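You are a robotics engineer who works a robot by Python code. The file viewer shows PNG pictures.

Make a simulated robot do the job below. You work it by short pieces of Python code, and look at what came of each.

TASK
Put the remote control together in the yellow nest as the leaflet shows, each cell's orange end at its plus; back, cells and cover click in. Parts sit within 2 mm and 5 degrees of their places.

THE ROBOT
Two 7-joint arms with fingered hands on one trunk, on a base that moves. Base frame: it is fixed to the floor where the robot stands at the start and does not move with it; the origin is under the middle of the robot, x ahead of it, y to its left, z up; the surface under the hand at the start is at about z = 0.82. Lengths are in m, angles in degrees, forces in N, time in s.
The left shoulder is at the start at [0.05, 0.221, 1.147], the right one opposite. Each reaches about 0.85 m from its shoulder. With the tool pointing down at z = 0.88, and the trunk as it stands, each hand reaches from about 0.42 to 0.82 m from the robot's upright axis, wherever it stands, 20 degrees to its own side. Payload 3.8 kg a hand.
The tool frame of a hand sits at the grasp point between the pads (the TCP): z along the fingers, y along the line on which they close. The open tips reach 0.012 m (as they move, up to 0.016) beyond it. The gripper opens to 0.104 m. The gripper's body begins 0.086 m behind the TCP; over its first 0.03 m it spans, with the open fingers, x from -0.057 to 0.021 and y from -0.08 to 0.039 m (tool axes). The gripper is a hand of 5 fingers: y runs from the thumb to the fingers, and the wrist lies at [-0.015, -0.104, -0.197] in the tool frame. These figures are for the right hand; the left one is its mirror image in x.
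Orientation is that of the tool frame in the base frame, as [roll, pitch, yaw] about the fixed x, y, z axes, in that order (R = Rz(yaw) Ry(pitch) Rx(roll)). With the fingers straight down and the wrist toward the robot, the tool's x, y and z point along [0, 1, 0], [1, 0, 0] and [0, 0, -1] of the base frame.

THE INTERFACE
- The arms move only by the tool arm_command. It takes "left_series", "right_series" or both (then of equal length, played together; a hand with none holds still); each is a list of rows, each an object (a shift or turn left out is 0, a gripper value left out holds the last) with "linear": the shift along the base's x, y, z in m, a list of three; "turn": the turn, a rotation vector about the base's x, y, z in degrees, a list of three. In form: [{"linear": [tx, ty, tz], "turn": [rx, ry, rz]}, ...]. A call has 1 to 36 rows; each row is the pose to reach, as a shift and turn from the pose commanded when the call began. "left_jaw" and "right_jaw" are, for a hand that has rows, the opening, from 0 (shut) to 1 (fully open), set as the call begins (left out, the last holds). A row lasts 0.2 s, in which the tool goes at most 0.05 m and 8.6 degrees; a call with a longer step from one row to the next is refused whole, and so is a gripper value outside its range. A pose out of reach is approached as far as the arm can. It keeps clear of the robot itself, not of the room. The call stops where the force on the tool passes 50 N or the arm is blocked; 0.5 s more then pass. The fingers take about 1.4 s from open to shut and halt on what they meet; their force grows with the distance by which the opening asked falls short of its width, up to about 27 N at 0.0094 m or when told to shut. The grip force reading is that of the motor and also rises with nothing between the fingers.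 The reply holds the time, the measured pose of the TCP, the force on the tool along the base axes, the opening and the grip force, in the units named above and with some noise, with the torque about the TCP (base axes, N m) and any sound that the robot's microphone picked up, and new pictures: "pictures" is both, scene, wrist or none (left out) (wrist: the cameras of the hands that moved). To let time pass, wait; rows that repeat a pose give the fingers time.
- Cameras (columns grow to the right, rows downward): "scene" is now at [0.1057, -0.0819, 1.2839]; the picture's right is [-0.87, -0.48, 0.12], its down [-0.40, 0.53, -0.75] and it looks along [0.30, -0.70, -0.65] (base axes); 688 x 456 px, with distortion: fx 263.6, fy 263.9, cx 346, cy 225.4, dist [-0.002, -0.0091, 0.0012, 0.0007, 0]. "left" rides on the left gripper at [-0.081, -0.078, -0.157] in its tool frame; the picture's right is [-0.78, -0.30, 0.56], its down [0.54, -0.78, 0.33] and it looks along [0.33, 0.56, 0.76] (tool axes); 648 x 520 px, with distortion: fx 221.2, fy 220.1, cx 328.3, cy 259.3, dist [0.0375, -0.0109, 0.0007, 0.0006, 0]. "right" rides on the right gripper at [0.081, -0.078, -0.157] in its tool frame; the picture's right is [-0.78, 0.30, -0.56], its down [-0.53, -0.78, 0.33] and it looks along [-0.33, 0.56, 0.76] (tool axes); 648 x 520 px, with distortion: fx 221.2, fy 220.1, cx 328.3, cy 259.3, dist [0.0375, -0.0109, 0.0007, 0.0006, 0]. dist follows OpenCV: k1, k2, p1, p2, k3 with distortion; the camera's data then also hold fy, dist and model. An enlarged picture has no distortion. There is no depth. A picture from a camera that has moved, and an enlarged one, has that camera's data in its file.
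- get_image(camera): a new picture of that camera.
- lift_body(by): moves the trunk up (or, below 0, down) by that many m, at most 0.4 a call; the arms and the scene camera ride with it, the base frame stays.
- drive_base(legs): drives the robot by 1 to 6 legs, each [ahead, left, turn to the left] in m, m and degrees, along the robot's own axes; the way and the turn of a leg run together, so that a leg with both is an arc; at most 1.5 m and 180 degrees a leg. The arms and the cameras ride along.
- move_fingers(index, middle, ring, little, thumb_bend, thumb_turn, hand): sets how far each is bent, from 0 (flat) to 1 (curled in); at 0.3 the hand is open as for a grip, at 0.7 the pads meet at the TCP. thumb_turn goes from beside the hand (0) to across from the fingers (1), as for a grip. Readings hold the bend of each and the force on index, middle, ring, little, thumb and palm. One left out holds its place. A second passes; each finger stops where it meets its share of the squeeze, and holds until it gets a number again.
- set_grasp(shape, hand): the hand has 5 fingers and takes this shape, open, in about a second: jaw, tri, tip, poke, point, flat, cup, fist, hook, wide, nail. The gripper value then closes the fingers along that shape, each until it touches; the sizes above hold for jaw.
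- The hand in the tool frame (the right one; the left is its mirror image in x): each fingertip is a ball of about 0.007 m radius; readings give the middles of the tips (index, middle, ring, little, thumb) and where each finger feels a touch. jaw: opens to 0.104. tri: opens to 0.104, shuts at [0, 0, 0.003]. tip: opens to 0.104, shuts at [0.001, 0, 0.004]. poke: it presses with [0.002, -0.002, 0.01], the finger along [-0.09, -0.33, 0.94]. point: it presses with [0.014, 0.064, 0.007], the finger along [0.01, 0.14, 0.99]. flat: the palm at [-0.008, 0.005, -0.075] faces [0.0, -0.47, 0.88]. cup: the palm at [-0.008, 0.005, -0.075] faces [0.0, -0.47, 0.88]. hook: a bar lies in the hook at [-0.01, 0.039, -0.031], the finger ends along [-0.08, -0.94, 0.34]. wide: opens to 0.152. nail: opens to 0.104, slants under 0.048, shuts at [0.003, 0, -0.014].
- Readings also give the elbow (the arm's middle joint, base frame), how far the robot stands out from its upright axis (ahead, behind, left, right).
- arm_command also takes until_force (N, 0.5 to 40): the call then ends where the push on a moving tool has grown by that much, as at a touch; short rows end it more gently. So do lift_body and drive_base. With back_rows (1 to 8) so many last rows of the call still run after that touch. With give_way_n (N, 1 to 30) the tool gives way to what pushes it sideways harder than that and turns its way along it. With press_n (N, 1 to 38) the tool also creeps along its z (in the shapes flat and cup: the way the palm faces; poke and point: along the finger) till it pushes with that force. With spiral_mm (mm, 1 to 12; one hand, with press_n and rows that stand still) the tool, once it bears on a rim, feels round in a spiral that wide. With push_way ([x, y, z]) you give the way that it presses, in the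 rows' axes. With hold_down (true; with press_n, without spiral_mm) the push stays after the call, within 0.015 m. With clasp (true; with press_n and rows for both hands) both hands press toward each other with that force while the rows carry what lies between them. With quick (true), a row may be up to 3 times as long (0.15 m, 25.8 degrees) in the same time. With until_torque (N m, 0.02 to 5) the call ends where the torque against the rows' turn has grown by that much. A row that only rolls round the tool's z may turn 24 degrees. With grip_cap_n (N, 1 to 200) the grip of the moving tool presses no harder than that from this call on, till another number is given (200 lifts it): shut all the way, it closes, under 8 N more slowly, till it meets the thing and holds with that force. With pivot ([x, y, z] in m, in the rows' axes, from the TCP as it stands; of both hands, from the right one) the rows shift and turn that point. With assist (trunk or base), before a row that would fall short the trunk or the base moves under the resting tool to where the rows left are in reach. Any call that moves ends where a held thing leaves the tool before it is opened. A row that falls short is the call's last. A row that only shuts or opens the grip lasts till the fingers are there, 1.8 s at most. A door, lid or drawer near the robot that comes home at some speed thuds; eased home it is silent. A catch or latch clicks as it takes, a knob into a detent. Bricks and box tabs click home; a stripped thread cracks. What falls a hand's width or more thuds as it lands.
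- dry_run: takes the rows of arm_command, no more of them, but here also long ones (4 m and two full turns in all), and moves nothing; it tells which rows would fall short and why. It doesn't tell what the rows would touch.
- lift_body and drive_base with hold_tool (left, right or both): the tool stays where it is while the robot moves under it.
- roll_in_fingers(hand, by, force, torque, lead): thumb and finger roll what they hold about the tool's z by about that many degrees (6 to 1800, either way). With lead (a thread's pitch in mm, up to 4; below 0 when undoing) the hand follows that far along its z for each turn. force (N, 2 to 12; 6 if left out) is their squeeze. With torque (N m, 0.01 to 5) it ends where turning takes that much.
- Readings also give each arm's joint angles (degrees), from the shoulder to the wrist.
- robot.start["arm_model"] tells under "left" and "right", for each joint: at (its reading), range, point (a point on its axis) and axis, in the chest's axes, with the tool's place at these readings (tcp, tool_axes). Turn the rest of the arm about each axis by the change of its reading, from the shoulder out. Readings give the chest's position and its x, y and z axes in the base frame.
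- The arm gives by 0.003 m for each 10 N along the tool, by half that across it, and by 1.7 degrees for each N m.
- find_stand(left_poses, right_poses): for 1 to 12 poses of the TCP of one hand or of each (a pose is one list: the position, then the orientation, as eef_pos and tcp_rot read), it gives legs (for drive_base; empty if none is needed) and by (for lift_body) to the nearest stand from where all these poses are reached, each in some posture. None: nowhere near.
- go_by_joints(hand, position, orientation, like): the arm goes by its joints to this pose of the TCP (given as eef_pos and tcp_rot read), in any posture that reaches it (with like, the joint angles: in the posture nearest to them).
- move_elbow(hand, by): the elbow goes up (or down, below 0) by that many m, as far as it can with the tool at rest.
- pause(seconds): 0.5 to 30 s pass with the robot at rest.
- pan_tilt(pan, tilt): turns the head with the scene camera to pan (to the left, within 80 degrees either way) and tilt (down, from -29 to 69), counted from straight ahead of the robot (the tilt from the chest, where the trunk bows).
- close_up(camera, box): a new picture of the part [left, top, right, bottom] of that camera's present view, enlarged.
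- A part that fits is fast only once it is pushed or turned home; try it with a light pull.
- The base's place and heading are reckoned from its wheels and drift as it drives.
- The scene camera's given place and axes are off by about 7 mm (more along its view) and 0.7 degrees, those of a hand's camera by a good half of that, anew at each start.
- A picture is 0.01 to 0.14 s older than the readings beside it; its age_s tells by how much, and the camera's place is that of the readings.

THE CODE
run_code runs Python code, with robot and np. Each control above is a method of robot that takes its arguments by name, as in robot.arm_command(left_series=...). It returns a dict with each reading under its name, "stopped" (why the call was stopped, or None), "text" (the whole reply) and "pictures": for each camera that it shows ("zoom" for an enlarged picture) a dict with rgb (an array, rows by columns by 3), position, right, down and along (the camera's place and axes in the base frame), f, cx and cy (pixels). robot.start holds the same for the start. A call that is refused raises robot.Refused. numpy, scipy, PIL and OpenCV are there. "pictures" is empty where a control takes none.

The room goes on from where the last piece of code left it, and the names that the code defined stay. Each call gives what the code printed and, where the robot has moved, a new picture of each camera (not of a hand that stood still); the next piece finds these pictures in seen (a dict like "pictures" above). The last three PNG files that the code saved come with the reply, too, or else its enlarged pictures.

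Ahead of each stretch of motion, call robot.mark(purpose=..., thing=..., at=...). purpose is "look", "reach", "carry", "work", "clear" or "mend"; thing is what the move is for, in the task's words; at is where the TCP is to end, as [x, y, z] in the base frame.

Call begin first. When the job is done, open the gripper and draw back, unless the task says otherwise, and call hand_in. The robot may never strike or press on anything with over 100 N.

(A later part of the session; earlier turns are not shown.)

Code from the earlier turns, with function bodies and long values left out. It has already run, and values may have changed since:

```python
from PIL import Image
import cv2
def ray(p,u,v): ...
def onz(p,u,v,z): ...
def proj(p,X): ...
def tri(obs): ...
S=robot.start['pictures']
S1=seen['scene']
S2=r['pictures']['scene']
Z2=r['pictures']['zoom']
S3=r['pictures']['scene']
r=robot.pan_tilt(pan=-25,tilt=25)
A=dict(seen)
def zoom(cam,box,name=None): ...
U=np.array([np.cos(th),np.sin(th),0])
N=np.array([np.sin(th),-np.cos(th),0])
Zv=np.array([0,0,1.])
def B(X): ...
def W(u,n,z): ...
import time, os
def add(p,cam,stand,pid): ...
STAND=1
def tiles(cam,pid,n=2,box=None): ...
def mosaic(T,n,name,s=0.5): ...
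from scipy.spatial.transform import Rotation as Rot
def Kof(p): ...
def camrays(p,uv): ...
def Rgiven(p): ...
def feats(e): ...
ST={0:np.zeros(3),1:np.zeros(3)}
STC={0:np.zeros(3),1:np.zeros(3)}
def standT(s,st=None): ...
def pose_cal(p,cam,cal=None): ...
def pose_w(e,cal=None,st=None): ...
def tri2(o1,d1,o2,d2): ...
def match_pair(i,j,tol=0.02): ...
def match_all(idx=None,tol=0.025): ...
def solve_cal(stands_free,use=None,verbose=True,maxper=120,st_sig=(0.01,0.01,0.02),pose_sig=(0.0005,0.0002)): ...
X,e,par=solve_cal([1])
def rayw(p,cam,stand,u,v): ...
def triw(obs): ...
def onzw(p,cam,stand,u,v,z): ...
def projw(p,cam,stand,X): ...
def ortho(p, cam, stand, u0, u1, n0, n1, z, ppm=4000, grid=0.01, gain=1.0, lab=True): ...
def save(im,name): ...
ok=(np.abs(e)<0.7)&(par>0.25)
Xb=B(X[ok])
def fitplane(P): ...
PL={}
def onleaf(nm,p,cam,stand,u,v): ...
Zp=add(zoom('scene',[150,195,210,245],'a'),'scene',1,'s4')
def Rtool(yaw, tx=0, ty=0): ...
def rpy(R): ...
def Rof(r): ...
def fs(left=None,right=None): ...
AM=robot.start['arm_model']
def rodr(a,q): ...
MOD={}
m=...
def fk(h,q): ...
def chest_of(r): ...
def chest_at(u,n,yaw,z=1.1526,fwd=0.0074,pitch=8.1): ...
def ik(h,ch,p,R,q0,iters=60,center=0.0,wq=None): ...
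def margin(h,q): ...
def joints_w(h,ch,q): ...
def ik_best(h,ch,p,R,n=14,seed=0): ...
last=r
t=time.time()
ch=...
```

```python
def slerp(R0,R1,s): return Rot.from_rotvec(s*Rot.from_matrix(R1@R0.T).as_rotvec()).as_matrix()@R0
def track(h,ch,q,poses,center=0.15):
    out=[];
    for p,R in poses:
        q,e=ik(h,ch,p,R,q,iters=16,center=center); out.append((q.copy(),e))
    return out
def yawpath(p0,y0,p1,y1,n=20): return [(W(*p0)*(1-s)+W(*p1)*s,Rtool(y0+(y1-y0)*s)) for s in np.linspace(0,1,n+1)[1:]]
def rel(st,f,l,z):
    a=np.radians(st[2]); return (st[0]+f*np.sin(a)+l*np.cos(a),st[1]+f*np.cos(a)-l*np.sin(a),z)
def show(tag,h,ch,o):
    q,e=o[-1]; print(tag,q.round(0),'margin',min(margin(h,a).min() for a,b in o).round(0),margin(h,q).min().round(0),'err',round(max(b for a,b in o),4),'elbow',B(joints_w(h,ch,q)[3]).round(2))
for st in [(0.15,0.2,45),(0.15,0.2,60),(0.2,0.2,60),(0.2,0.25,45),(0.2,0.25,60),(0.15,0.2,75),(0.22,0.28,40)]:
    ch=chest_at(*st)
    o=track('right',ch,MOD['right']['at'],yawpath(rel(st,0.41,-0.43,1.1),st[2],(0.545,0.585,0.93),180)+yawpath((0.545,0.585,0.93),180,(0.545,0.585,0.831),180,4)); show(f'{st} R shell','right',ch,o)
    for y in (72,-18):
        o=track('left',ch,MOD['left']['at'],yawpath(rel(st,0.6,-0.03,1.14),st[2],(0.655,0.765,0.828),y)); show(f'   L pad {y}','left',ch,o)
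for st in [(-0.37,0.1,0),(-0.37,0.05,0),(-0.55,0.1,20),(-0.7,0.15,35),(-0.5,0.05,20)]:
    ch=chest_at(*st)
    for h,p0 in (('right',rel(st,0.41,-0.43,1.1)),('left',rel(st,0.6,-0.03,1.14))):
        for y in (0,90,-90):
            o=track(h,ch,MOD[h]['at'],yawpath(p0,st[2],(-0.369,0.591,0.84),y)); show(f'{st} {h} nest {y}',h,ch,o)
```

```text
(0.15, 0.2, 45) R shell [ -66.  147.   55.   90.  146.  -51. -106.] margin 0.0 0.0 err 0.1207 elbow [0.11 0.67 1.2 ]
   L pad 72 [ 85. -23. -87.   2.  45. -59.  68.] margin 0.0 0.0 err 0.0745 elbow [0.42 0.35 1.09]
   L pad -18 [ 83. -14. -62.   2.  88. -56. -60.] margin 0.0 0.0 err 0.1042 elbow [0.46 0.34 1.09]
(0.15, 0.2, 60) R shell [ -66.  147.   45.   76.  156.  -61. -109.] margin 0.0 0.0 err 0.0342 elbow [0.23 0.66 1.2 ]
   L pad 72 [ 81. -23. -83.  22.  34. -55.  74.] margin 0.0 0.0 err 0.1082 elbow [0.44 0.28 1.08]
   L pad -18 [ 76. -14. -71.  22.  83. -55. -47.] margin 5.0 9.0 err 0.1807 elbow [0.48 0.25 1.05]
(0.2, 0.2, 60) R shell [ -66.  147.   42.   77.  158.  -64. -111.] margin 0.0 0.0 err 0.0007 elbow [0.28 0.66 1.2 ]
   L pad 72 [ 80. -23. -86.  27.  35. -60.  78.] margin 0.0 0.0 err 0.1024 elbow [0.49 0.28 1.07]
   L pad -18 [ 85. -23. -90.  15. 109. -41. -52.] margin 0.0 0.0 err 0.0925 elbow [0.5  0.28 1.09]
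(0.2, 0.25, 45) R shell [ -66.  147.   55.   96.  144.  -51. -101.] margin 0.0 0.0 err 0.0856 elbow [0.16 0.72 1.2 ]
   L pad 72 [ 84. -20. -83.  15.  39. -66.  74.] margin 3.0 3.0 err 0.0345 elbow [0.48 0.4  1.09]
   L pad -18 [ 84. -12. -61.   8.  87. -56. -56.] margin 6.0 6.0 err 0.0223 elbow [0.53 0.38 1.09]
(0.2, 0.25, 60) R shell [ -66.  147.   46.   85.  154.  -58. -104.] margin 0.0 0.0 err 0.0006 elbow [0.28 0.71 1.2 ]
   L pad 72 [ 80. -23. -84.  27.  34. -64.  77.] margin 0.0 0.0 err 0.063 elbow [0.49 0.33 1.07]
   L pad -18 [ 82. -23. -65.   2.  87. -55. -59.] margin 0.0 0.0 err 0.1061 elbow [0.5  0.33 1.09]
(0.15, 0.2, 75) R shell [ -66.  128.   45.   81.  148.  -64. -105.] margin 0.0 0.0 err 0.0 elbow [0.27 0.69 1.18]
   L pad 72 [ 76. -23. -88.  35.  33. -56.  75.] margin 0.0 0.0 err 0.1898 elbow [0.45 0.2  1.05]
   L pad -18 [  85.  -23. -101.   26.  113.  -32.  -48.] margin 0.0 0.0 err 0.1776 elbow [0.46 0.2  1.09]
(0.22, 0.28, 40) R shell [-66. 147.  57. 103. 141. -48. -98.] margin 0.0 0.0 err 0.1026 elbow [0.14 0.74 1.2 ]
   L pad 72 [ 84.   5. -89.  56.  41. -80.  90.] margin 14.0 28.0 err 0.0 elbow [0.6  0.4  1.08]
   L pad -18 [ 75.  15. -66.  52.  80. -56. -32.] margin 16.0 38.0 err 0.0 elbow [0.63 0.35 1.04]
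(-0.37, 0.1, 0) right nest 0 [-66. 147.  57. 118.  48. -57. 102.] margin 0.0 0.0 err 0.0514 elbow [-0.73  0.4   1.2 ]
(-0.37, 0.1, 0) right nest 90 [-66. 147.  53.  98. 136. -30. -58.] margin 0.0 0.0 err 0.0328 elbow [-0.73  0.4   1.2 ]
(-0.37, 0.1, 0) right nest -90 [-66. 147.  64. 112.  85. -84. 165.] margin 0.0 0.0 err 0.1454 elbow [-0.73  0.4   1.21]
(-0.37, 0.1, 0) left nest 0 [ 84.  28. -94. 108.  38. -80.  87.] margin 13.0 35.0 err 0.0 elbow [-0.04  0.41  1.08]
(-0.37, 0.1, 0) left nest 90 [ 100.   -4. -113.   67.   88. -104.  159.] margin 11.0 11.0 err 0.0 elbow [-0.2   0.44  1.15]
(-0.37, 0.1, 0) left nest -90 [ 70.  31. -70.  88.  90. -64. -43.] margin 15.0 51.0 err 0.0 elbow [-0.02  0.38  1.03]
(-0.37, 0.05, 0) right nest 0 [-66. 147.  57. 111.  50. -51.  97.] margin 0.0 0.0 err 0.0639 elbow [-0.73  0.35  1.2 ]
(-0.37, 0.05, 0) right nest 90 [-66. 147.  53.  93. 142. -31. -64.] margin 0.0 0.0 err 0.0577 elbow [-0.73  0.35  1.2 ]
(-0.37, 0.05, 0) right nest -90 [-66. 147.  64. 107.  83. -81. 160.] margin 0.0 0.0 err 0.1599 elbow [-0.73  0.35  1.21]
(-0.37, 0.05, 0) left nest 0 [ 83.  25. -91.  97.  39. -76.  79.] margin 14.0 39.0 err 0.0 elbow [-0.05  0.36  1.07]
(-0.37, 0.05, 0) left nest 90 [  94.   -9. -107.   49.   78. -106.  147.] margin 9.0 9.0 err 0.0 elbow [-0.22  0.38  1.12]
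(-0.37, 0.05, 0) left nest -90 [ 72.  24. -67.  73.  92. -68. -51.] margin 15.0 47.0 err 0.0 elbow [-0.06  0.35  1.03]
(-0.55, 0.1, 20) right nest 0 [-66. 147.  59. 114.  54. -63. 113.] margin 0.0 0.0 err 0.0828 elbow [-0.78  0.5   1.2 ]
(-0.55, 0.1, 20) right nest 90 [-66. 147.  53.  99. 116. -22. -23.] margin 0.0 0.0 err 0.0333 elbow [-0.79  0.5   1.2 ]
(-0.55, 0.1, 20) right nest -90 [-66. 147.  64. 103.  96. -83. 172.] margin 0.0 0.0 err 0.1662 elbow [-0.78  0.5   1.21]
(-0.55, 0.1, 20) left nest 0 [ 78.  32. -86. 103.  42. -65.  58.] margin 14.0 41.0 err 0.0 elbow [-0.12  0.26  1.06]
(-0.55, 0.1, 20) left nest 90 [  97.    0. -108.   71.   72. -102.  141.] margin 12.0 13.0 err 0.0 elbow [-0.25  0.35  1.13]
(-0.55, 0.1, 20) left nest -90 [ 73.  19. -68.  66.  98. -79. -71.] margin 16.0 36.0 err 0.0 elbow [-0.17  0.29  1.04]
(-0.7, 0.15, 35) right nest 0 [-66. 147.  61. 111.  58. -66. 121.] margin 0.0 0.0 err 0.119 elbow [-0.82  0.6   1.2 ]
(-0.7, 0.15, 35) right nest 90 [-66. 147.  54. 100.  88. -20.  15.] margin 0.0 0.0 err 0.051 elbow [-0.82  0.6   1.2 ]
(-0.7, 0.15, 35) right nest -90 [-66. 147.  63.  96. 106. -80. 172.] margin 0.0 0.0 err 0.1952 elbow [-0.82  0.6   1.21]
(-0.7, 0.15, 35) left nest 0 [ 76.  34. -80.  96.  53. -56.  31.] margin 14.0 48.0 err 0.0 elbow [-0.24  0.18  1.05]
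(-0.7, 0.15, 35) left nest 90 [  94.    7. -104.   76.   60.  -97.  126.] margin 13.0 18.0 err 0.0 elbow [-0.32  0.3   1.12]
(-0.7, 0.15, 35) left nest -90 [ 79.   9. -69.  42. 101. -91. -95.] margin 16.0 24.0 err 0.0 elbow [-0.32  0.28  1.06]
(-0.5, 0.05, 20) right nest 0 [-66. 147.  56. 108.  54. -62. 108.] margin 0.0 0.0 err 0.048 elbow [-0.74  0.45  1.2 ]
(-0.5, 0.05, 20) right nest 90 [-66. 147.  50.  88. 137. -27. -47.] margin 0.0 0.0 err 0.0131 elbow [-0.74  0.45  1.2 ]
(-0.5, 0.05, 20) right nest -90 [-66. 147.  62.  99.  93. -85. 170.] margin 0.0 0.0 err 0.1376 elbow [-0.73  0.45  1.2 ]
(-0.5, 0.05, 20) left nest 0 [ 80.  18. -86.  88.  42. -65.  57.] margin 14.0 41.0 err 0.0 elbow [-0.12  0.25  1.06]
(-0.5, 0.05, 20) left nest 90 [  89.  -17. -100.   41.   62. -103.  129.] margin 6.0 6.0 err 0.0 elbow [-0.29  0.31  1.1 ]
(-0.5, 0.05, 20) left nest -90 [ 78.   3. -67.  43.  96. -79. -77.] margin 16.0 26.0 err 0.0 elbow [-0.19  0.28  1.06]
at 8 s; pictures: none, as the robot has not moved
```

```python
def sub1(a,p,q):
    p=p-a*(a@p);q=q-a*(a@q); return np.arctan2(a@np.cross(p,q),p@q)
def dec3(R,a1,a2,a3):
    C=a1@R@a3-(a1@a2)*(a2@a3); A_=a1@a3-(a1@a2)*(a2@a3); B_=a1@np.cross(a2,a3); r=np.hypot(A_,B_)
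    if abs(C)>r: return []
    out=[]
    for s in (1,-1):
        t2=np.arctan2(B_,A_)+s*np.arccos(C/r); R2=rodr(a2,t2)
        t1=sub1(a1,R2@a3,R@a3); t3=-sub1(a3,R2.T@a1,R.T@a1)
        out.append(np.degrees([t1,t2,t3]))
    return out
def wrap(a): return (a+180)%360-180
def ik_all(h,ch,p,R,step=10,psis=None):
    # psi: 0 = elbow straight below the shoulder-wrist line, 90 = out to its own side, 180 = above
    m=MOD[h];c,Rc=ch; pt=Rc.T@(p-c); Rt=Rc.T@R@m['R'].T
    Sx=m['pt'][1];E=m['pt'][3];W0=m['pt'][5]; w=pt+Rt@(W0-m['tcp']); d=w-Sx; L=np.linalg.norm(d); a=m['ax'][3]
    e1=E-Sx;e2=W0-E; A_=2*(e1@e2-(a@e1)*(a@e2));B_=2*e1@np.cross(a,e2);C=L*L-e1@e1-e2@e2-2*(a@e1)*(a@e2); r=np.hypot(A_,B_)
    out=[]
    if abs(C)>r: return out
    dn=d/L; dw=Rc.T@-Zv; dw=dw-dn*(dn@dw); dw/=np.linalg.norm(dw); side=np.cross(dn,dw)*(1 if h=='left' else -1)
    for s in (1,-1):
        t4=np.arctan2(B_,A_)+s*np.arccos(C/r); q4=wrap(m['at'][3]+np.degrees(t4))
        if not 12<=q4<=m['rng'][3][1]: continue
        R4=rodr(a,t4); v=e1+R4@e2; v/=np.linalg.norm(v); b=e1-v*(v@e1); b/=np.linalg.norm(b); F0=np.array([v,b,np.cross(v,b)]).T
        for psi in (psis if psis is not None else range(-60,200,step)):
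            b1=np.cos(np.radians(psi))*dw+np.sin(np.radians(psi))*side; Rs=np.array([dn,b1,np.cross(dn,b1)]).T@F0.T
            for qs in dec3(Rs,*m['ax'][:3]):
                qs=wrap(qs+m['at'][:3])
                if (qs<m['rng'][:3,0]).any() or (qs>m['rng'][:3,1]).any(): continue
                for qw in dec3((Rs@R4).T@Rt,*m['ax'][4:]):
                    q=np.r_[qs,q4,wrap(qw+m['at'][4:])]
                    if margin(h,q).min()>=0: out.append((psi,q))
    return out
def summ(tag,h,ch,p,R,neg=True):
    o=ik_all(h,ch,W(*p),R)
    o=[(a,q) for a,q in o if (q[5]<0)==neg]
    if not o: print(tag,'none'); return
    a,q=max(o,key=lambda t:margin(h,t[1]).min())
    print(tag,'psi',min(x[0] for x in o),max(x[0] for x in o),'best',a,q.round(0),'m',margin(h,q).min().round(0),'elbow',B(joints_w(h,ch,q)[3]).round(2))
ch=chest_of(last)
for h in ('left','right'):
    o=ik_all(h,ch,np.array(last[h+'_eef_pos']),Rof(last[h+'_tcp_rot'])); a,q=min(o,key=lambda t:np.abs(t[1]-last[h+'_joint angles']).max()); print(h,a,q.round(0),np.linalg.norm(ch[0]+ch[1]@fk(h,q)[0]-last[h+'_eef_pos']))
for st in [(0.15,0.2,45),(0.15,0.2,60),(0.2,0.2,60),(0.2,0.25,45),(0.2,0.25,60),(0.22,0.28,40),(0.22,0.28,55),(0.15,0.2,75)]:
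    ch=chest_at(*st)
    for y in (120,150,180): summ(f'{st} R shell {y}','right',ch,(0.545,0.585,0.831),Rtool(y))
    for y in (72,-18): summ(f'     L pad {y}','left',ch,(0.655,0.765,0.828),Rtool(y))
for st in [(-0.37,0.1,0),(-0.37,0.0,0),(-0.55,0.1,20)]:
    for h in ('right','left'):
        for y in (0,90,-90): summ(f'{st} {h} nest {y}',h,chest_at(*st),(-0.369,0.591,0.84),Rtool(y))
```

```text
left 50 [  93.    0.  -46.   71.   34. -105.   45.] 2.04054014706089e-06
right 40 [  26.   62.   29.  117.   69. -108.   12.] 3.530015646989515e-06
(0.15, 0.2, 45) R shell 120 psi -20 130 best 90 [ 87.  27. -94.  77. 102. -47. -33.] m 50.0 elbow [0.14 0.65 1.09]
(0.15, 0.2, 45) R shell 150 psi -20 120 best 90 [ 87.  17. -93.  56. 121. -66. -76.] m 40.0 elbow [0.19 0.63 1.09]
(0.15, 0.2, 45) R shell 180 none
     L pad 72 none
     L pad -18 none
(0.15, 0.2, 60) R shell 120 psi -30 130 best 60 [ 51.  43. -46.  95.  74. -65. -26.] m 49.0 elbow [0.13 0.66 0.99]
(0.15, 0.2, 60) R shell 150 psi -10 130 best 80 [ 75.  43. -76.  79. 107. -66. -64.] m 49.0 elbow [0.18 0.68 1.06]
(0.15, 0.2, 60) R shell 180 psi 20 130 best 100 [  92.   31. -102.   60.  131.  -78. -100.] m 33.0 elbow [0.24 0.66 1.11]
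     L pad 72 none
     L pad -18 none
(0.2, 0.2, 60) R shell 120 psi -30 130 best 50 [ 34.  42. -27. 105.  67. -73. -29.] m 39.0 elbow [0.14 0.64 0.95]
(0.2, 0.2, 60) R shell 150 psi 10 130 best 90 [ 82.  54. -88.  91. 114. -59. -64.] m 50.0 elbow [0.18 0.7  1.09]
(0.2, 0.2, 60) R shell 180 psi 30 130 best 90 [ 84.  43. -89.  76. 120. -79. -93.] m 36.0 elbow [0.24 0.68 1.09]
     L pad 72 none
     L pad -18 none
(0.2, 0.25, 45) R shell 120 psi -20 130 best 60 [ 59.  31. -61.  97.  71. -64. -22.] m 47.0 elbow [0.14 0.68 0.99]
(0.2, 0.25, 45) R shell 150 psi -10 130 best 80 [ 79.  28. -83.  82. 105. -64. -60.] m 51.0 elbow [0.18 0.7  1.06]
(0.2, 0.25, 45) R shell 180 psi 20 130 best 90 [ 87.  17. -94.  64. 121. -80. -94.] m 35.0 elbow [0.24 0.68 1.09]
     L pad 72 none
     L pad -18 none
(0.2, 0.25, 60) R shell 120 psi -20 140 best 40 [ 28.  34. -24. 112.  57. -79. -24.] m 32.0 elbow [0.15 0.65 0.92]
(0.2, 0.25, 60) R shell 150 psi 0 130 best 70 [ 59.  48. -59.  98.  94. -69. -52.] m 46.0 elbow [0.18 0.73 1.02]
(0.2, 0.25, 60) R shell 180 psi 30 130 best 90 [ 85.  43. -91.  84. 119. -74. -86.] m 41.0 elbow [0.24 0.73 1.09]
     L pad 72 none
     L pad -18 none
(0.22, 0.28, 40) R shell 120 psi -10 130 best 50 [ 52.  23. -56. 100.  63. -71. -22.] m 44.0 elbow [0.14 0.68 0.96]
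(0.22, 0.28, 40) R shell 150 psi -10 130 best 80 [ 80.  24. -85.  86. 104. -63. -57.] m 47.0 elbow [0.18 0.72 1.06]
(0.22, 0.28, 40) R shell 180 psi 20 130 best 90 [ 88.  13. -95.  69. 121. -77. -91.] m 36.0 elbow [0.24 0.7  1.09]
     L pad 72 psi 0 140 best 80 [ 82.   5. -86.  56.  38. -81.  89.] m 28.0 elbow [0.6  0.39 1.07]
     L pad -18 psi -30 130 best 90 [ 87.  17. -92.  52. 104. -46. -32.] m 40.0 elbow [0.65 0.35 1.09]
(0.22, 0.28, 55) R shell 120 psi -20 130 best 30 [ 26.  24. -25. 114.  50. -85. -26.] m 30.0 elbow [0.16 0.64 0.9 ]
(0.22, 0.28, 55) R shell 150 psi 0 130 best 70 [ 62.  44. -65. 102.  92. -67. -49.] m 42.0 elbow [0.18 0.75 1.02]
(0.22, 0.28, 55) R shell 180 psi 30 130 best 90 [ 86.  37. -93.  88. 118. -72. -83.] m 43.0 elbow [0.24 0.75 1.09]
     L pad 72 none
     L pad -18 none
(0.15, 0.2, 75) R shell 120 psi -30 150 best 50 [ 17.  47.  -6. 108.  66. -73. -27.] m 36.0 elbow [0.14 0.64 0.95]
(0.15, 0.2, 75) R shell 150 psi 10 130 best 80 [ 52.  66. -52.  95. 104. -65. -60.] m 49.0 elbow [0.18 0.7  1.06]
(0.15, 0.2, 75) R shell 180 psi 30 130 best 90 [ 79.  59. -82.  81. 119. -78. -91.] m 37.0 elbow [0.24 0.7  1.09]
     L pad 72 none
     L pad -18 none
(-0.37, 0.1, 0) right nest 0 psi -10 150 best 90 [ 89.  27. -99. 108.  40. -78.  90.] m 36.0 elbow [-0.7   0.42  1.1 ]
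(-0.37, 0.1, 0) right nest 90 psi -20 130 best 80 [ 79.  33. -82.  88.  98. -57. -43.] m 56.0 elbow [-0.72  0.39  1.06]
(-0.37, 0.1, 0) right nest -90 psi 90 150 best 130 [ 110.  -10. -128.   67.  105.  -94.  158.] m 13.0 elbow [-0.52  0.43  1.19]
(-0.37, 0.1, 0) left nest 0 psi -10 150 best 90 [ 89.  28. -99. 108.  40. -77.  90.] m 36.0 elbow [-0.04  0.41  1.1 ]
(-0.37, 0.1, 0) left nest 90 psi 90 150 best 130 [ 110.  -10. -128.   67.  105.  -94.  158.] m 13.0 elbow [-0.22  0.43  1.19]
(-0.37, 0.1, 0) left nest -90 psi -20 130 best 80 [ 79.  33. -82.  88.  98. -58. -43.] m 56.0 elbow [-0.01  0.39  1.06]
(-0.37, 0.0, 0) right nest 0 psi -10 150 best 90 [ 89.  20. -96.  85.  45. -68.  76.] m 43.0 elbow [-0.67  0.33  1.1 ]
(-0.37, 0.0, 0) right nest 90 psi -20 120 best 90 [ 88.  16. -92.  53. 119. -60. -65.] m 39.0 elbow [-0.64  0.33  1.1 ]
(-0.37, 0.0, 0) right nest -90 none
(-0.37, 0.0, 0) left nest 0 psi -10 150 best 90 [ 89.  21. -96.  85.  45. -68.  76.] m 44.0 elbow [-0.07  0.33  1.1 ]
(-0.37, 0.0, 0) left nest 90 none
(-0.37, 0.0, 0) left nest -90 psi -30 120 best 90 [ 88.  17. -92.  53. 119. -60. -65.] m 40.0 elbow [-0.09  0.33  1.1 ]
(-0.55, 0.1, 20) right nest 0 psi -10 150 best 100 [  97.   17. -107.   96.   50.  -82.  108.] m 33.0 elbow [-0.7   0.51  1.13]
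(-0.55, 0.1, 20) right nest 90 psi -20 130 best 80 [ 79.  33. -82.  89.  85. -51. -18.] m 55.0 elbow [-0.78  0.5   1.06]
(-0.55, 0.1, 20) right nest -90 psi 100 140 best 120 [  98.  -16. -122.   38.  103. -106.  160.] m 7.0 elbow [-0.55  0.44  1.13]
(-0.55, 0.1, 20) left nest 0 psi -10 140 best 70 [ 69.  31. -75. 103.  37. -70.  52.] m 41.0 elbow [-0.13  0.25  1.03]
(-0.55, 0.1, 20) left nest 90 psi 80 150 best 120 [ 106.   -4. -121.   71.   86.  -93.  143.] m 19.0 elbow [-0.27  0.36  1.17]
(-0.55, 0.1, 20) left nest -90 psi -20 130 best 90 [ 88.  22. -93.  66. 120. -67. -76.] m 44.0 elbow [-0.15  0.3   1.1 ]
at 8 s; pictures: none, as the robot has not moved
```

```python
from scipy.ndimage import gaussian_filter1d
def upd(r):
    global last
    if 'right_eef_pos' in r or 'left_eef_pos' in r:
        last={**last,**{k:v for k,v in r.items() if k!='pictures'}}
    return r
def o2w(p,R=None,s=None):
    Rs,ts=standT(STAND if s is None else s); return (Rs@np.array(p)+ts) if R is None else (Rs@np.array(p)+ts,Rs@R)
def cur(h): return o2w(last[h+'_eef_pos'],Rof(last[h+'_tcp_rot']))
def chest_w(): return o2w(*chest_of(last))
def yaw_of(R): return np.degrees(np.arctan2(R[:,1]@U,R[:,1]@N))
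def stand_now():
    x,y,hd=last['robot x, y, heading']; p=B(o2w([x,y,0])); return (p[0],p[1],hd+np.degrees(ST[STAND][2])+68.7)
def dense(p0,R0,wps,lin,ang,rnd):
    P=[p0];Q=[Rot.from_matrix(R0).as_quat()];p,R=p0,R0
    for p1,R1 in wps:
        rv=Rot.from_matrix(R1@R.T).as_rotvec(); n=max(1,int(np.ceil(20*max(np.linalg.norm(p1-p)/lin,np.degrees(np.linalg.norm(rv))/ang))))
        for s in np.arange(1,n+1)/n:
            P.append(p+(p1-p)*s); q=(Rot.from_rotvec(rv*s)*Rot.from_matrix(R)).as_quat(); Q.append(q if q@Q[-1]>0 else -q)
        p,R=p1,R1
    D=np.c_[np.array(P),np.array(Q)]
    if rnd>0 and len(wps)>1 and len(D)>8:
        k=len(D)-1; E=np.vstack([2*D[0]-D[1:][::-1],D,2*D[-1]-D[:-1][::-1]]); D=gaussian_filter1d(E,min(rnd*20,k/4.5),axis=0)[k:2*k+1]
    return D
def ease(n):
    if n<=2: return np.arange(1,n+1)/n
    v=np.ones(n); v[0]=0.55; v[-1]=0.4
    if n>5: v[-2]=0.75; v[1]=0.9
    return np.cumsum(v)/v.sum()
def plan(paths,lin=0.045,ang=7.8,rnd=0.8,nmin=1):
    D={h:dense(*cur(h),w,lin,ang,rnd) for h,w in paths.items()}
    need=max((len(d)-1)/20 for d in D.values()); n=max(nmin,int(np.ceil(need)))
    while np.diff(np.r_[0,ease(n)]).max()*need>1.03: n+=1
    out={}
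    for h,d in D.items():
        x=ease(n)*(len(d)-1); S_=np.array([np.interp(x,np.arange(len(d)),d[:,k]) for k in range(7)]).T
        out[h]=[(s[:3],Rot.from_quat(s[3:]).as_matrix()) for s in S_]
    return out
def rows_of(h,poses):
    p0,R0=cur(h); Rs,_=standT(STAND)
    return [dict(linear=[float(x) for x in Rs.T@(p-p0)],turn=[float(x) for x in Rs.T@Rot.from_matrix(R@R0.T).as_rotvec(degrees=True)]) for p,R in poses]
def brief(r,hands=('left','right')):
    print('t',r.get('time'),'stopped:',r.get('stopped'))
    for h in hands:
        p,R=cur(h); Rs,_=standT(STAND)
        tilt=Rot.from_matrix(Rtool(yaw_of(R)).T@R).as_rotvec(degrees=True)[:2]
        print(' ',h,B(p),'yaw %.1f'%yaw_of(R),'tilt',tilt.round(1),'F',B(Rs@np.array(last[h+'_wrist_force'])).round(1),'w',last[h+'_gripper_width'],'g',last[h+'_grasp_force'],'ff',last[h+'_finger forces'],'\n     q',last[h+'_joint angles'],'elb',B(o2w(last[h+'_elbow'])).round(3))
    known=('time','left_','right_','trunk travel','robot x','stands out','chest','head pan')
    for l in r['text'].splitlines():
        if not l.startswith(known): print('  >',l)
def move(left=None,right=None,lin=0.045,ang=7.8,rnd=0.8,nmin=1,hold=0,dry=False,quiet=False,**kw):
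    paths={h:w for h,w in (('left',left),('right',right)) if w}
    pl=plan(paths,lin,ang,rnd,nmin)
    args={h+'_series':rows_of(h,p+[p[-1]]*hold) for h,p in pl.items()}
    if dry:
        r=robot.dry_run(**args); print('rows',len(list(pl.values())[0]),r['text']); return pl
    r=upd(robot.arm_command(**args,**kw))
    if not quiet: brief(r,tuple(paths))
    return r
def relpose(f,l,z,yaw,st=None,tx=0,ty=0):
    st=st or stand_now(); return W(*rel(st,f,l,z)),Rtool(st[2]+yaw,tx,ty)
def new_stand():
    global STAND
    x,y,hd=last['robot x, y, heading']; c=np.array([x,y,0]); d=o2w(c)-c
    s=max(ST)+1; ST[s]=np.array([d[0],d[1],ST[STAND][2]]); STC[s]=c; STAND=s
def leg_to(a,b):
    th=np.radians(b[2]-a[2]); m=np.radians((a[2]+b[2])/2); du,dn=b[0]-a[0],b[1]-a[1]
    k=1 if abs(th)<1e-6 else th/(2*np.sin(th/2))
    return [float(k*(du*np.sin(m)+dn*np.cos(m))),float(k*(du*np.cos(m)-dn*np.sin(m))),float(b[2]-a[2])]
def drive(*targets,**kw):
    a=stand_now(); legs=[]
    for b in targets: legs.append(leg_to(a,b)); a=b
    r=upd(robot.drive_base(legs=legs,**kw)); new_stand(); brief(r); print('stand',np.round(stand_now(),3),'out',r['stands out']); return r
def mark(purpose,thing,p):
    Rs,ts=standT(STAND); robot.mark(purpose=purpose,thing=thing,at=[float(x) for x in Rs.T@(np.array(p)-ts)])
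print(stand_now())
print('legs',B(onzw(S2,'scene',0,356,409,0)),B(onzw(S3,'scene',1,489,440,0)),B(onzw(A['right'],'right',1,135,279,0)),B(onzw(S3,'scene',1,328,356,0.79)),B(onzw(S2,'scene',0,322,334,0)))
pl=move(left=[relpose(0.52,0.26,1.13,-20)],right=[relpose(0.47,-0.14,1.06,85)],dry=True)
```

```text
(np.float64(0.002203220575901841), np.float64(0.0023941649633903), np.float64(1.3671016235856115))
legs [0.6322 0.4517 0.    ] [-0.6956  0.5634  0.    ] [-0.0534  0.5647  0.    ] [-0.0358  0.5041  0.79  ] [1.056  0.4956 0.    ]
rows 13 every row is in reach
left fingertips at the last pose, as now bent (base frame): [[0.434, -0.442, 1.128], [0.451, -0.443, 1.127], [0.468, -0.443, 1.131], [0.483, -0.439, 1.15], [0.436, -0.325, 1.129]]
right fingertips at the last pose, as now bent (base frame): [[0.103, -0.467, 1.057], [0.109, -0.483, 1.056], [0.114, -0.499, 1.06], [0.116, -0.514, 1.079], [-0.007, -0.508, 1.058]]
at 8 s; pictures: scene
```

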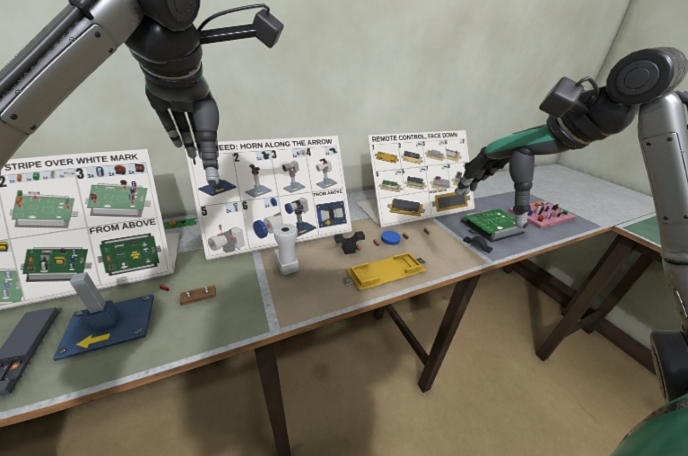

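```python
mark('reach','front shell',W(0.545,0.585,0.831))
r=move(left=[relpose(0.52,0.26,1.13,-20)],right=[relpose(0.46,-0.12,1.04,85)],right_jaw=0.75)
st=stand_now()
def to_rel(p,st):
    b=B(p);a=np.radians(st[2]);du,dn=b[0]-st[0],b[1]-st[1]; return du*np.sin(a)+dn*np.cos(a),du*np.cos(a)-dn*np.sin(a),b[2]
P1=(0.21,0.27,42)
for h in ('left','right'):
    J=joints_w(h,chest_w(),last[h+'_joint angles'])
    print(h,[np.round(rel(P1,*to_rel(x,st)),3) for x in (J[3],J[5],cur(h)[0])])
print(last['stands out'],last['chest position'])
```

```text
t 10.8 stopped: None
  left [0.2735 0.5135 1.131 ] yaw -18.7 tilt [-0.  -0.1] F [-0.3 -0.2  0.1] w 0.1037 g 0.0 ff [0.1, 0.0, 0.0, 0.0, 0.1, 0.0] 
     q [74.8, 52.4, -27.0, 104.4, 71.6, -100.4, 15.4] elb [0.451 0.224 1.096]
  right [-0.105   0.4658  1.041 ] yaw 86.4 tilt [ 0.1 -0.2] F [-0.4  0.5 -0.5] w 0.0784 g 0.0 ff [0.1, 0.1, 0.0, 0.1, 0.1, 0.0] 
     q [64.3, 36.4, -29.6, 104.1, 90.2, -100.1, -30.3] elb [-0.377  0.278  1.034]
  > left joints allow a turn about the tool's z of: [100.0, -140.0]
  > right joints allow a turn about the tool's z of: [220.0, -130.0]
left [array([0.694, 0.146, 1.098]), array([0.724, 0.377, 1.331]), array([0.749, 0.481, 1.131])]
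right [array([0.101, 0.722, 1.035]), array([0.355, 0.766, 1.24 ]), array([0.43 , 0.691, 1.041])]
[0.597, 0.373, 0.523, 0.461] [0.0034, -0.0097, 1.154]
at 11 s; pictures: scene, right, left
```

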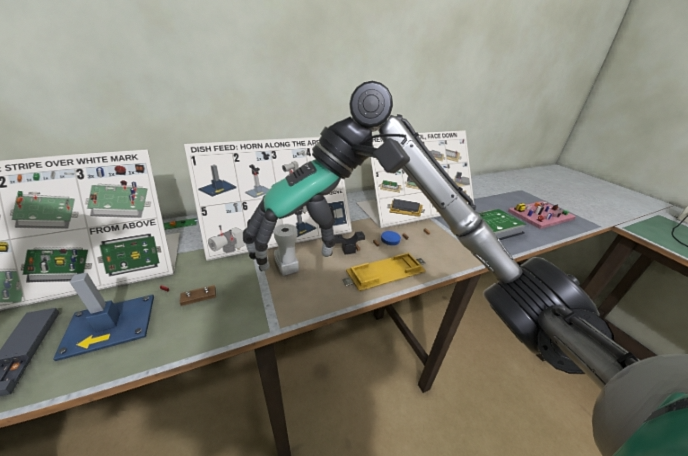

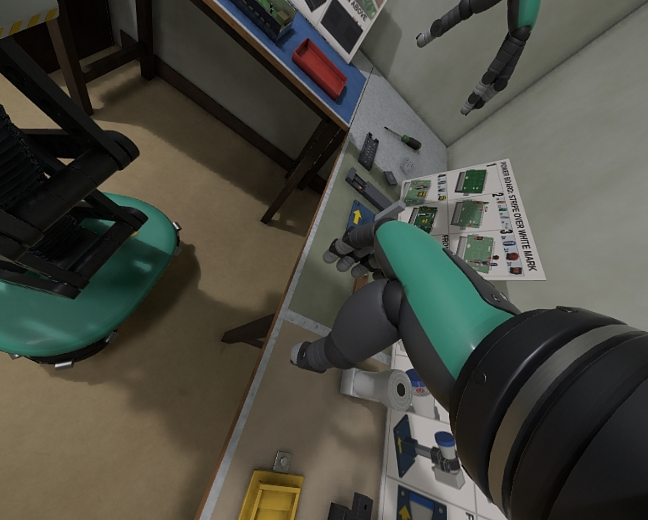

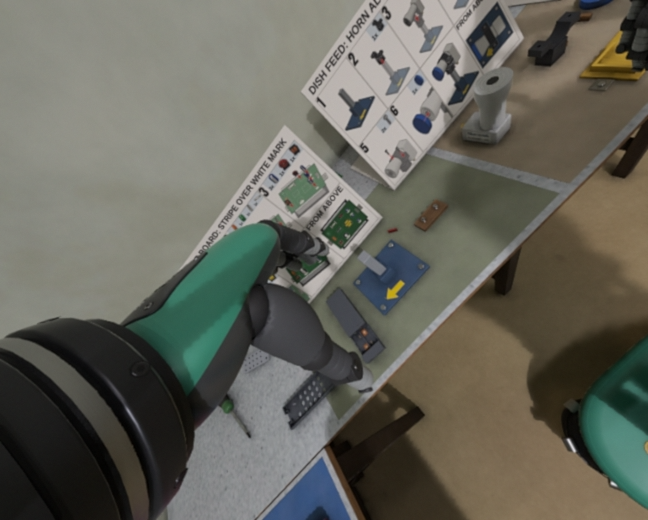

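```python
T=tiles('left','l2',2,(230,60,600,440)); T=tiles('right','r2',2,(260,60,560,330))
for c in ('left','right'): add(seen[c],c,STAND,c[0]+'2')
Zs1=add(zoom('left',[270,360,350,435],'a'),'left',STAND,'l2')
Zb1=add(zoom('left',[315,280,400,370],'b'),'left',STAND,'l2')
mark('reach','front shell',W(0.545,0.585,0.831))
r=drive(P1)
r=upd(robot.pan_tilt(pan=-3,tilt=32))
```

```text
t 14.5 stopped: None
  left [0.7434 0.4855 1.1319] yaw 21.3 tilt [ 0.1 -0.1] F [ 0.1  0.3 -0.6] w 0.1037 g 0.1 ff [0.0, 0.0, 0.0, 0.1, 0.0, 0.1] 
     q [74.8, 52.4, -27.1, 104.4, 71.6, -100.4, 15.4] elb [0.692 0.151 1.094]
  right [0.4217 0.6936 1.0399] yaw 126.3 tilt [ 0.1 -0.1] F [-0.6  0.5 -0.2] w 0.0784 g 0.1 ff [0.1, 0.0, 0.0, 0.0, 0.1, 0.1] 
     q [64.3, 36.3, -29.6, 104.1, 90.2, -100.1, -30.3] elb [0.093 0.72  1.029]
stand [ 0.203  0.265 41.167] out [0.598, 0.39, 0.524, 0.461]
at 16 s; pictures: scene, right, left, a.png, b.png
```

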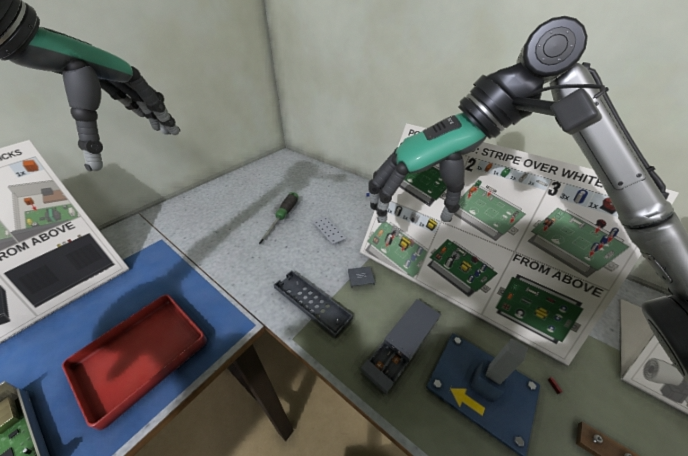

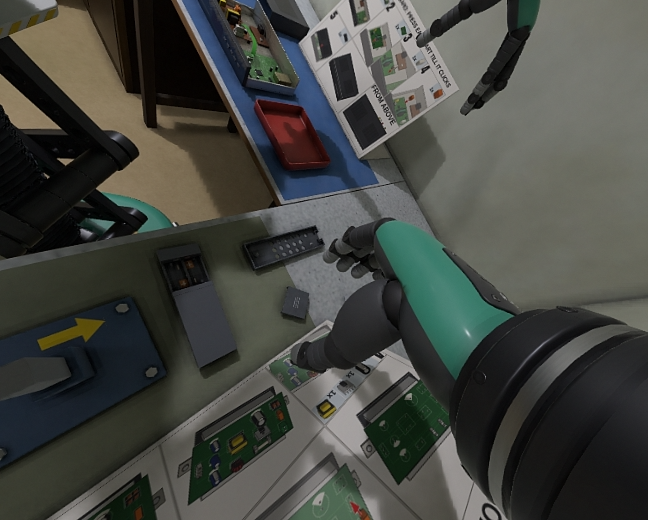

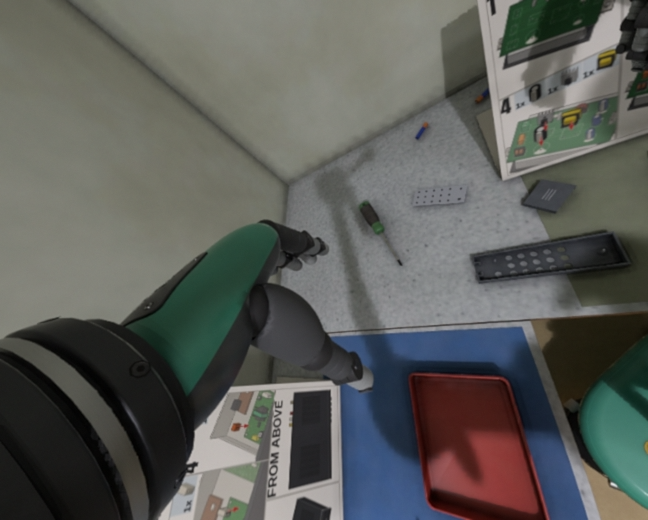

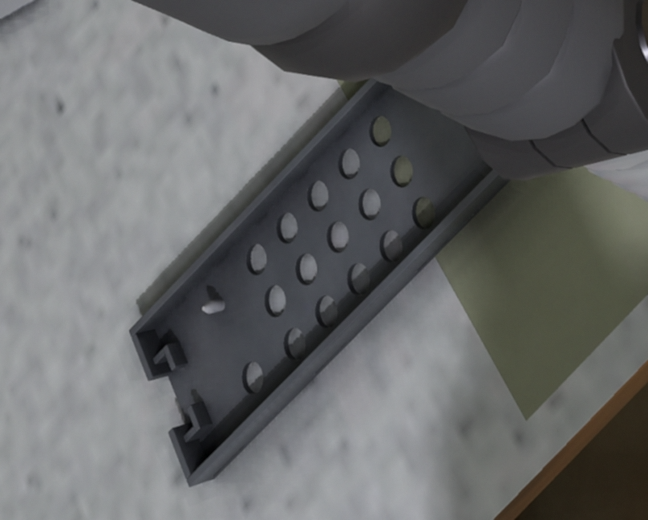

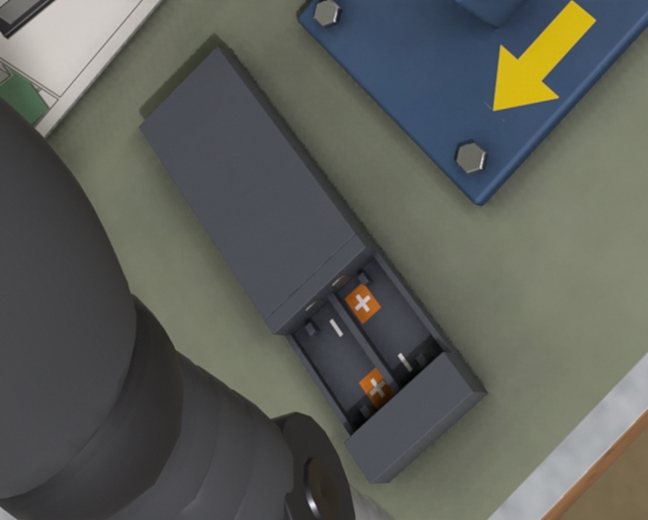

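```python
for c in ('left','right','scene'): add(seen[c],c,STAND,c[0]+'p1')
tiles('left','lp1',3,(330,20,648,330)); tiles('right','rp1',2,(100,180,440,500)); tiles('scene','sp1',3,(220,150,688,456)); tiles('right','rp1',2,(200,0,460,220))
Zc=add(zoom('left',[405,70,510,155],'a'),'left',STAND,'lp1')
Zk=add(zoom('left',[400,163,480,228],'b'),'left',STAND,'lp1')
Zsh=add(zoom('right',[236,210,330,286],'c'),'right',STAND,'rp1')
t=time.time(); match_all(); X,e,par=solve_cal([1,2]); print(time.time()-t)
```

```text
scene rot deg [-0.08 -0.19  0.09] mm [-1.4  3.3 13.6] sd [0.02 0.03 0.02] [0.3 0.8 0.5]
left rot deg [ 0.12 -0.31  0.15] mm [-2.3 -1.4  2.3] sd [0.03 0.03 0.03] [0.6 0.5 0.7]
right rot deg [-0.   -0.18 -0.05] mm [ 4.4  2.2 -1. ] sd [0.03 0.03 0.03] [0.6 0.4 0.7]
{1: (np.float64(0.5), np.float64(-0.5), np.float64(0.5)), 2: (np.float64(1.3), np.float64(3.5), np.float64(0.42))}
n 8911 median px 0.17182836865463735 pose dev max 0.09007108722745748 0.0005704764984497187
12.584832191467285
at 16 s; pictures: a.png, b.png, c.png
```

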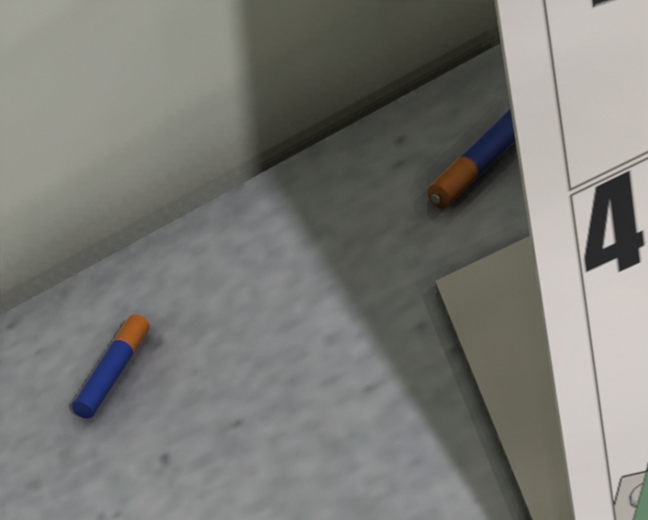

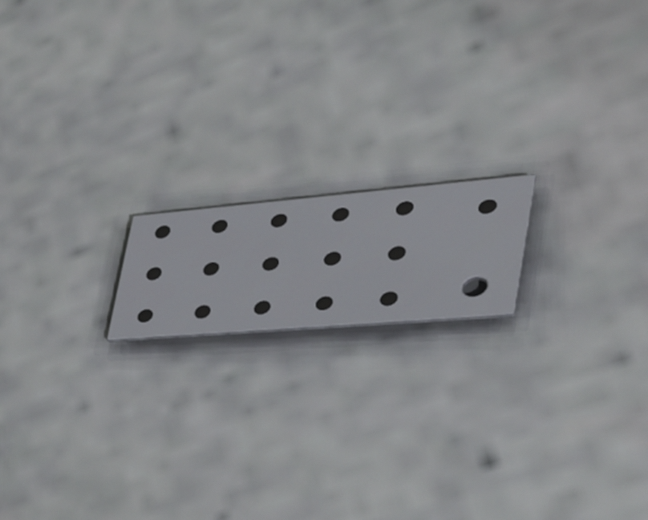

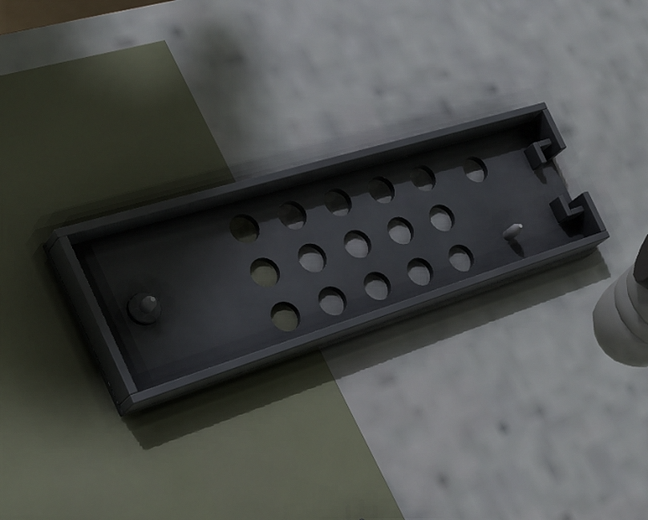

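```python
Zsh_l=add(zoom('left',[465,205,640,305]),'left',STAND,'lp1')
Zsh_s=add(zoom('scene',[262,265,368,340]),'scene',STAND,'sp1')
Zk_s=add(zoom('scene',[300,208,364,251]),'scene',STAND,'sp1')
def gam(p,g=1.6): return (255*(p['rgb']/255.)**(1/g)).astype(np.uint8)
save(gam(Zsh_l),'a');save(gam(Zsh_s),'b');save(Zk_s['rgb'],'c')
print(B(onzw(Zc,'left',2,82,408,0.825)),B(onzw(Zc,'left',2,140,322,0.825)),B(onzw(Zc,'left',2,437,198,0.825)),B(onzw(Zc,'left',2,512,127,0.825)),'plate',B(onzw(Zc,'left',2,437,282,0.822)),'back edge',B(onzw(Zc,'left',2,250,180,0.82)),B(onzw(Zc,'left',2,498,45,0.82)))
```

```text
[0.6789 0.9683 0.825 ] [0.6504 0.9998 0.825 ] [0.5456 0.9867 0.825 ] [0.5179 1.0031 0.825 ] plate [0.554  0.9493 0.822 ] back edge [0.5988 1.0536 0.82  ] [0.5105 1.0547 0.82  ]
at 16 s; pictures: a.png, b.png, c.png
```

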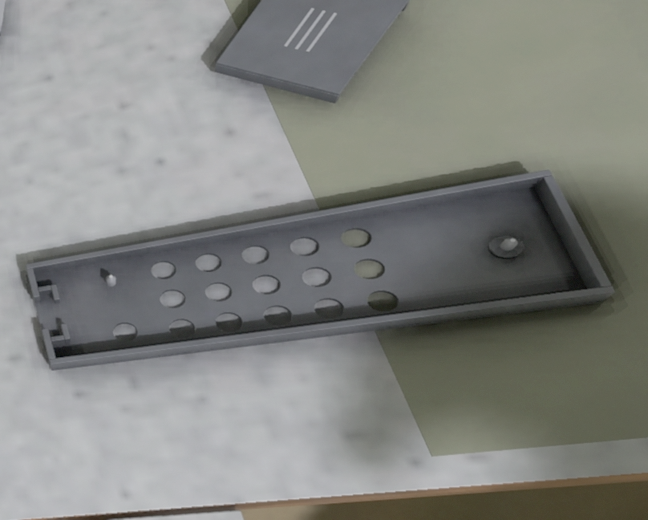

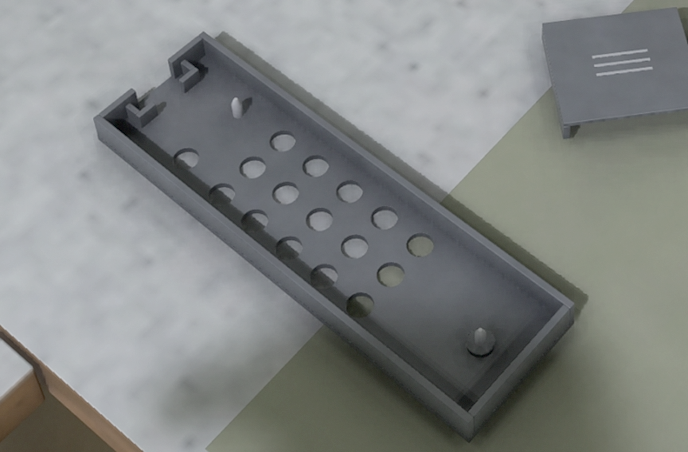

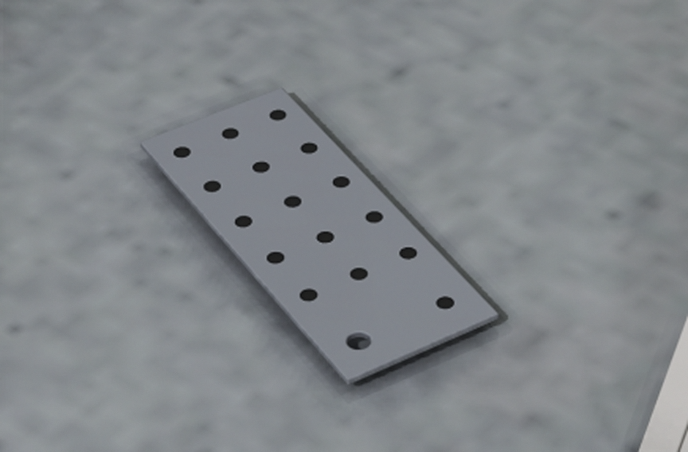

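```python
def T3(name,*obs):
    X,e=triw(obs); print(name,(B(X)*1000).round(1),e); return B(X)
l=lambda u,v:(Zsh_l,'left',2,u,v); s=lambda u,v:(Zsh_s,'scene',2,u,v); rr=lambda u,v:(Zsh,'right',2,u,v)
c1=T3('IR far',l(27,265),s(204,32),rr(609,237))
c2=T3('IR near',l(50,365),s(95,118),rr(544,103))
c3=T3('tail far',l(548,172),s(574,307),rr(120,404))
c4=T3('tail near',l(614,294),s(470,424),rr(54,231))
T3('pin IR tip',l(112,284),s(235,96),rr(521,224))
T3('pin tail tip',l(513,243),s(480,327),rr(148,301))
T3('hole far1',l(163,270),s(283,142),rr(461,258))
T3('hole far5',l(356,237),s(420,245),rr(285,316))
T3('hole mid1',l(172,298),s(252,167),rr(442,217))
T3('hole mid5',l(368,268),s(391,274),rr(264,272))
T3('hole power',l(124,331),s(187,158),rr(475,169))
l=lambda u,v:(Zk,'left',2,u,v); s=lambda u,v:(Zk_s,'scene',2,u,v)
T3('pad tail far',l(131,215),s(283,87));T3('pad tail near',l(108,339),s(141,146));T3('pad IR far',l(534,175),s(497,316));T3('pad IR near',l(514,314),s(349,381))
T3('pad hole',l(475,286.5),s(358,341));T3('pad power',l(487.5,206.5),s(445,302.5));T3('pad mid1',l(397,253),s(359,273.5));T3('pad mid5',l(154,273.5),s(230.5,133))
save(np.vstack([ortho(Zsh_l,'left',2,0.45,0.65,0.545,0.625,0.8315,ppm=5000,gain=1.7),ortho(Zsh,'right',2,0.45,0.65,0.545,0.625,0.8315,ppm=5000,gain=1.7)]),'a')
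```

```text
IR far [631.6 614.7 832.2] [0.1, 1.1, 1.1]
IR near [633.1 565.3 831.8] [0.4, 1.3, 1.1]
tail far [461.7 611.  829.7] [1.0, 0.2, 1.1]
tail near [463.4 561.9 831.1] [0.3, 1.2, 1.0]
pin IR tip [602.  600.3 831.4] [2.1, 1.6, 1.2]
pin tail tip [479.8 587.  830.5] [0.6, 0.7, 0.1]
hole far1 [581.5 603.  822.5] [0.3, 1.3, 1.1]
hole far5 [517.5 601.8 822.8] [0.5, 1.1, 0.9]
hole mid1 [581.8 589.  823.1] [0.5, 1.1, 0.9]
hole mid5 [517.8 588.  822.7] [0.6, 1.1, 0.8]
hole power [602.  577.6 823. ] [0.5, 1.3, 1.0]
pad tail far [705.3 810.7 823.7] [0.4, 0.4]
pad tail near [717.9 770.4 823.3] [0.6, 0.6]
pad IR far [606.6 776.3 823.8] [0.5, 0.5]
pad IR near [619.5 736.9 824.2] [0.2, 0.2]
pad hole [626.1 748.  824.9] [0.3, 0.3]
pad power [618.5 771.  825. ] [0.2, 0.2]
pad mid1 [641.2 766.1 825. ] [0.2, 0.2]
pad mid5 [702.  786.6 825. ] [0.2, 0.2]
at 16 s; pictures: a.png
```

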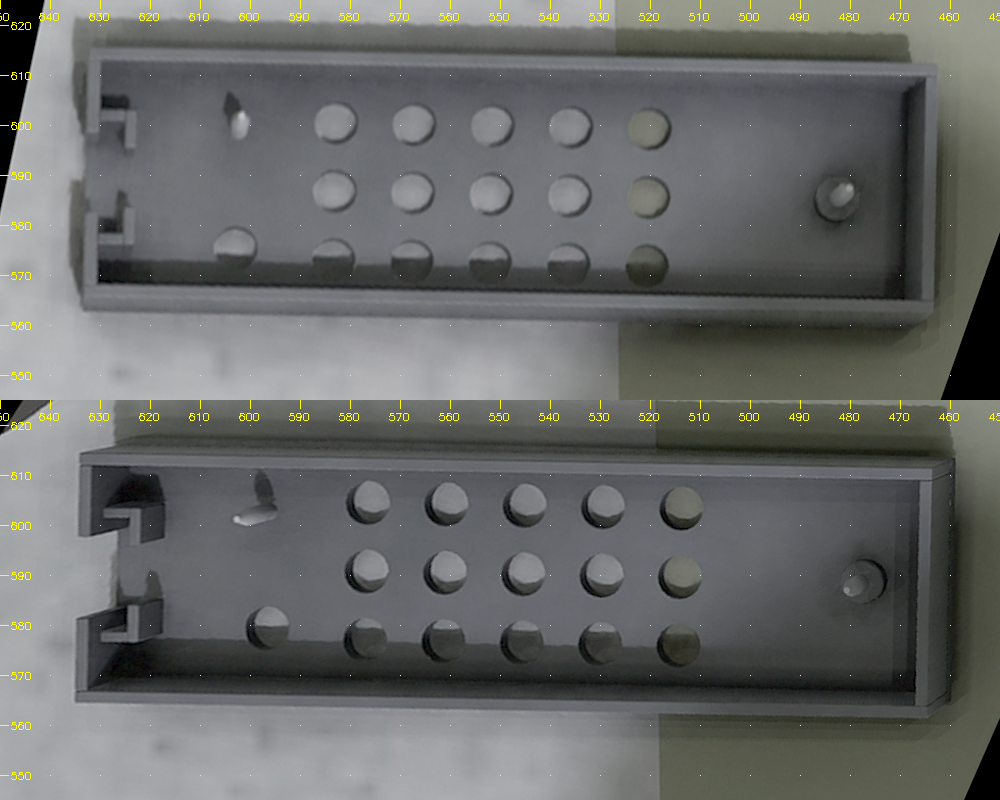

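```python
T3('post',(S1,'scene',0,181,314),(S3,'scene',1,190,262),(S['right'],'right',0,323,321))
print(last['right_fingertips'])
SH0=(0.5477,0.5883)
mark('reach','front shell',W(*SH0,0.837))
r=upd(robot.move_elbow(hand='right',by=0.07)); brief(r,('right',))
r=upd(robot.set_grasp(shape='tri',hand='right')); print(last['right_fingertips'],last['right_bend'])
pl=move(right=[(W(0.52,0.60,0.95),Rtool(165)),(W(SH0[0],SH0[1],0.895),Rtool(179))],dry=True)
```

```text
post [234.  647.5 947.4] [1.9, 0.4, 1.7]
[[0.0063, 0.0456, 0.004], [-0.0109, 0.0455, 0.0039], [-0.0265, 0.0481, 0.0001], [-0.0428, 0.0468, -0.0144], [0.0002, -0.0469, 0.0027]]
t 16.9 stopped: None
  right [0.4187 0.6918 1.0413] yaw 126.3 tilt [ 0.1 -0.2] F [ 0.1  0.1 -0.2] w 0.0784 g 0.1 ff [0.0, 0.0, 0.0, 0.1, 0.0, 0.1] 
     q [81.6, 50.4, -54.5, 104.1, 105.4, -83.4, -32.5] elb [0.046 0.738 1.105]
[[0.0087, 0.057, 0.0026], [-0.0083, 0.0583, 0.0043], [-0.0242, -0.0079, -0.0529], [-0.035, -0.0091, -0.0571], [-0.0003, -0.0586, 0.0015]] [0.31, 0.3, 0.94, 0.93, 0.33, 0.98]
rows 9 every row is in reach
right fingertips at the last pose, as now bent (base frame): [[0.694, -0.305, 0.892], [0.711, -0.298, 0.891], [0.748, -0.354, 0.947], [0.759, -0.352, 0.952], [0.742, -0.411, 0.892]]
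at 18 s; pictures: scene, right
```

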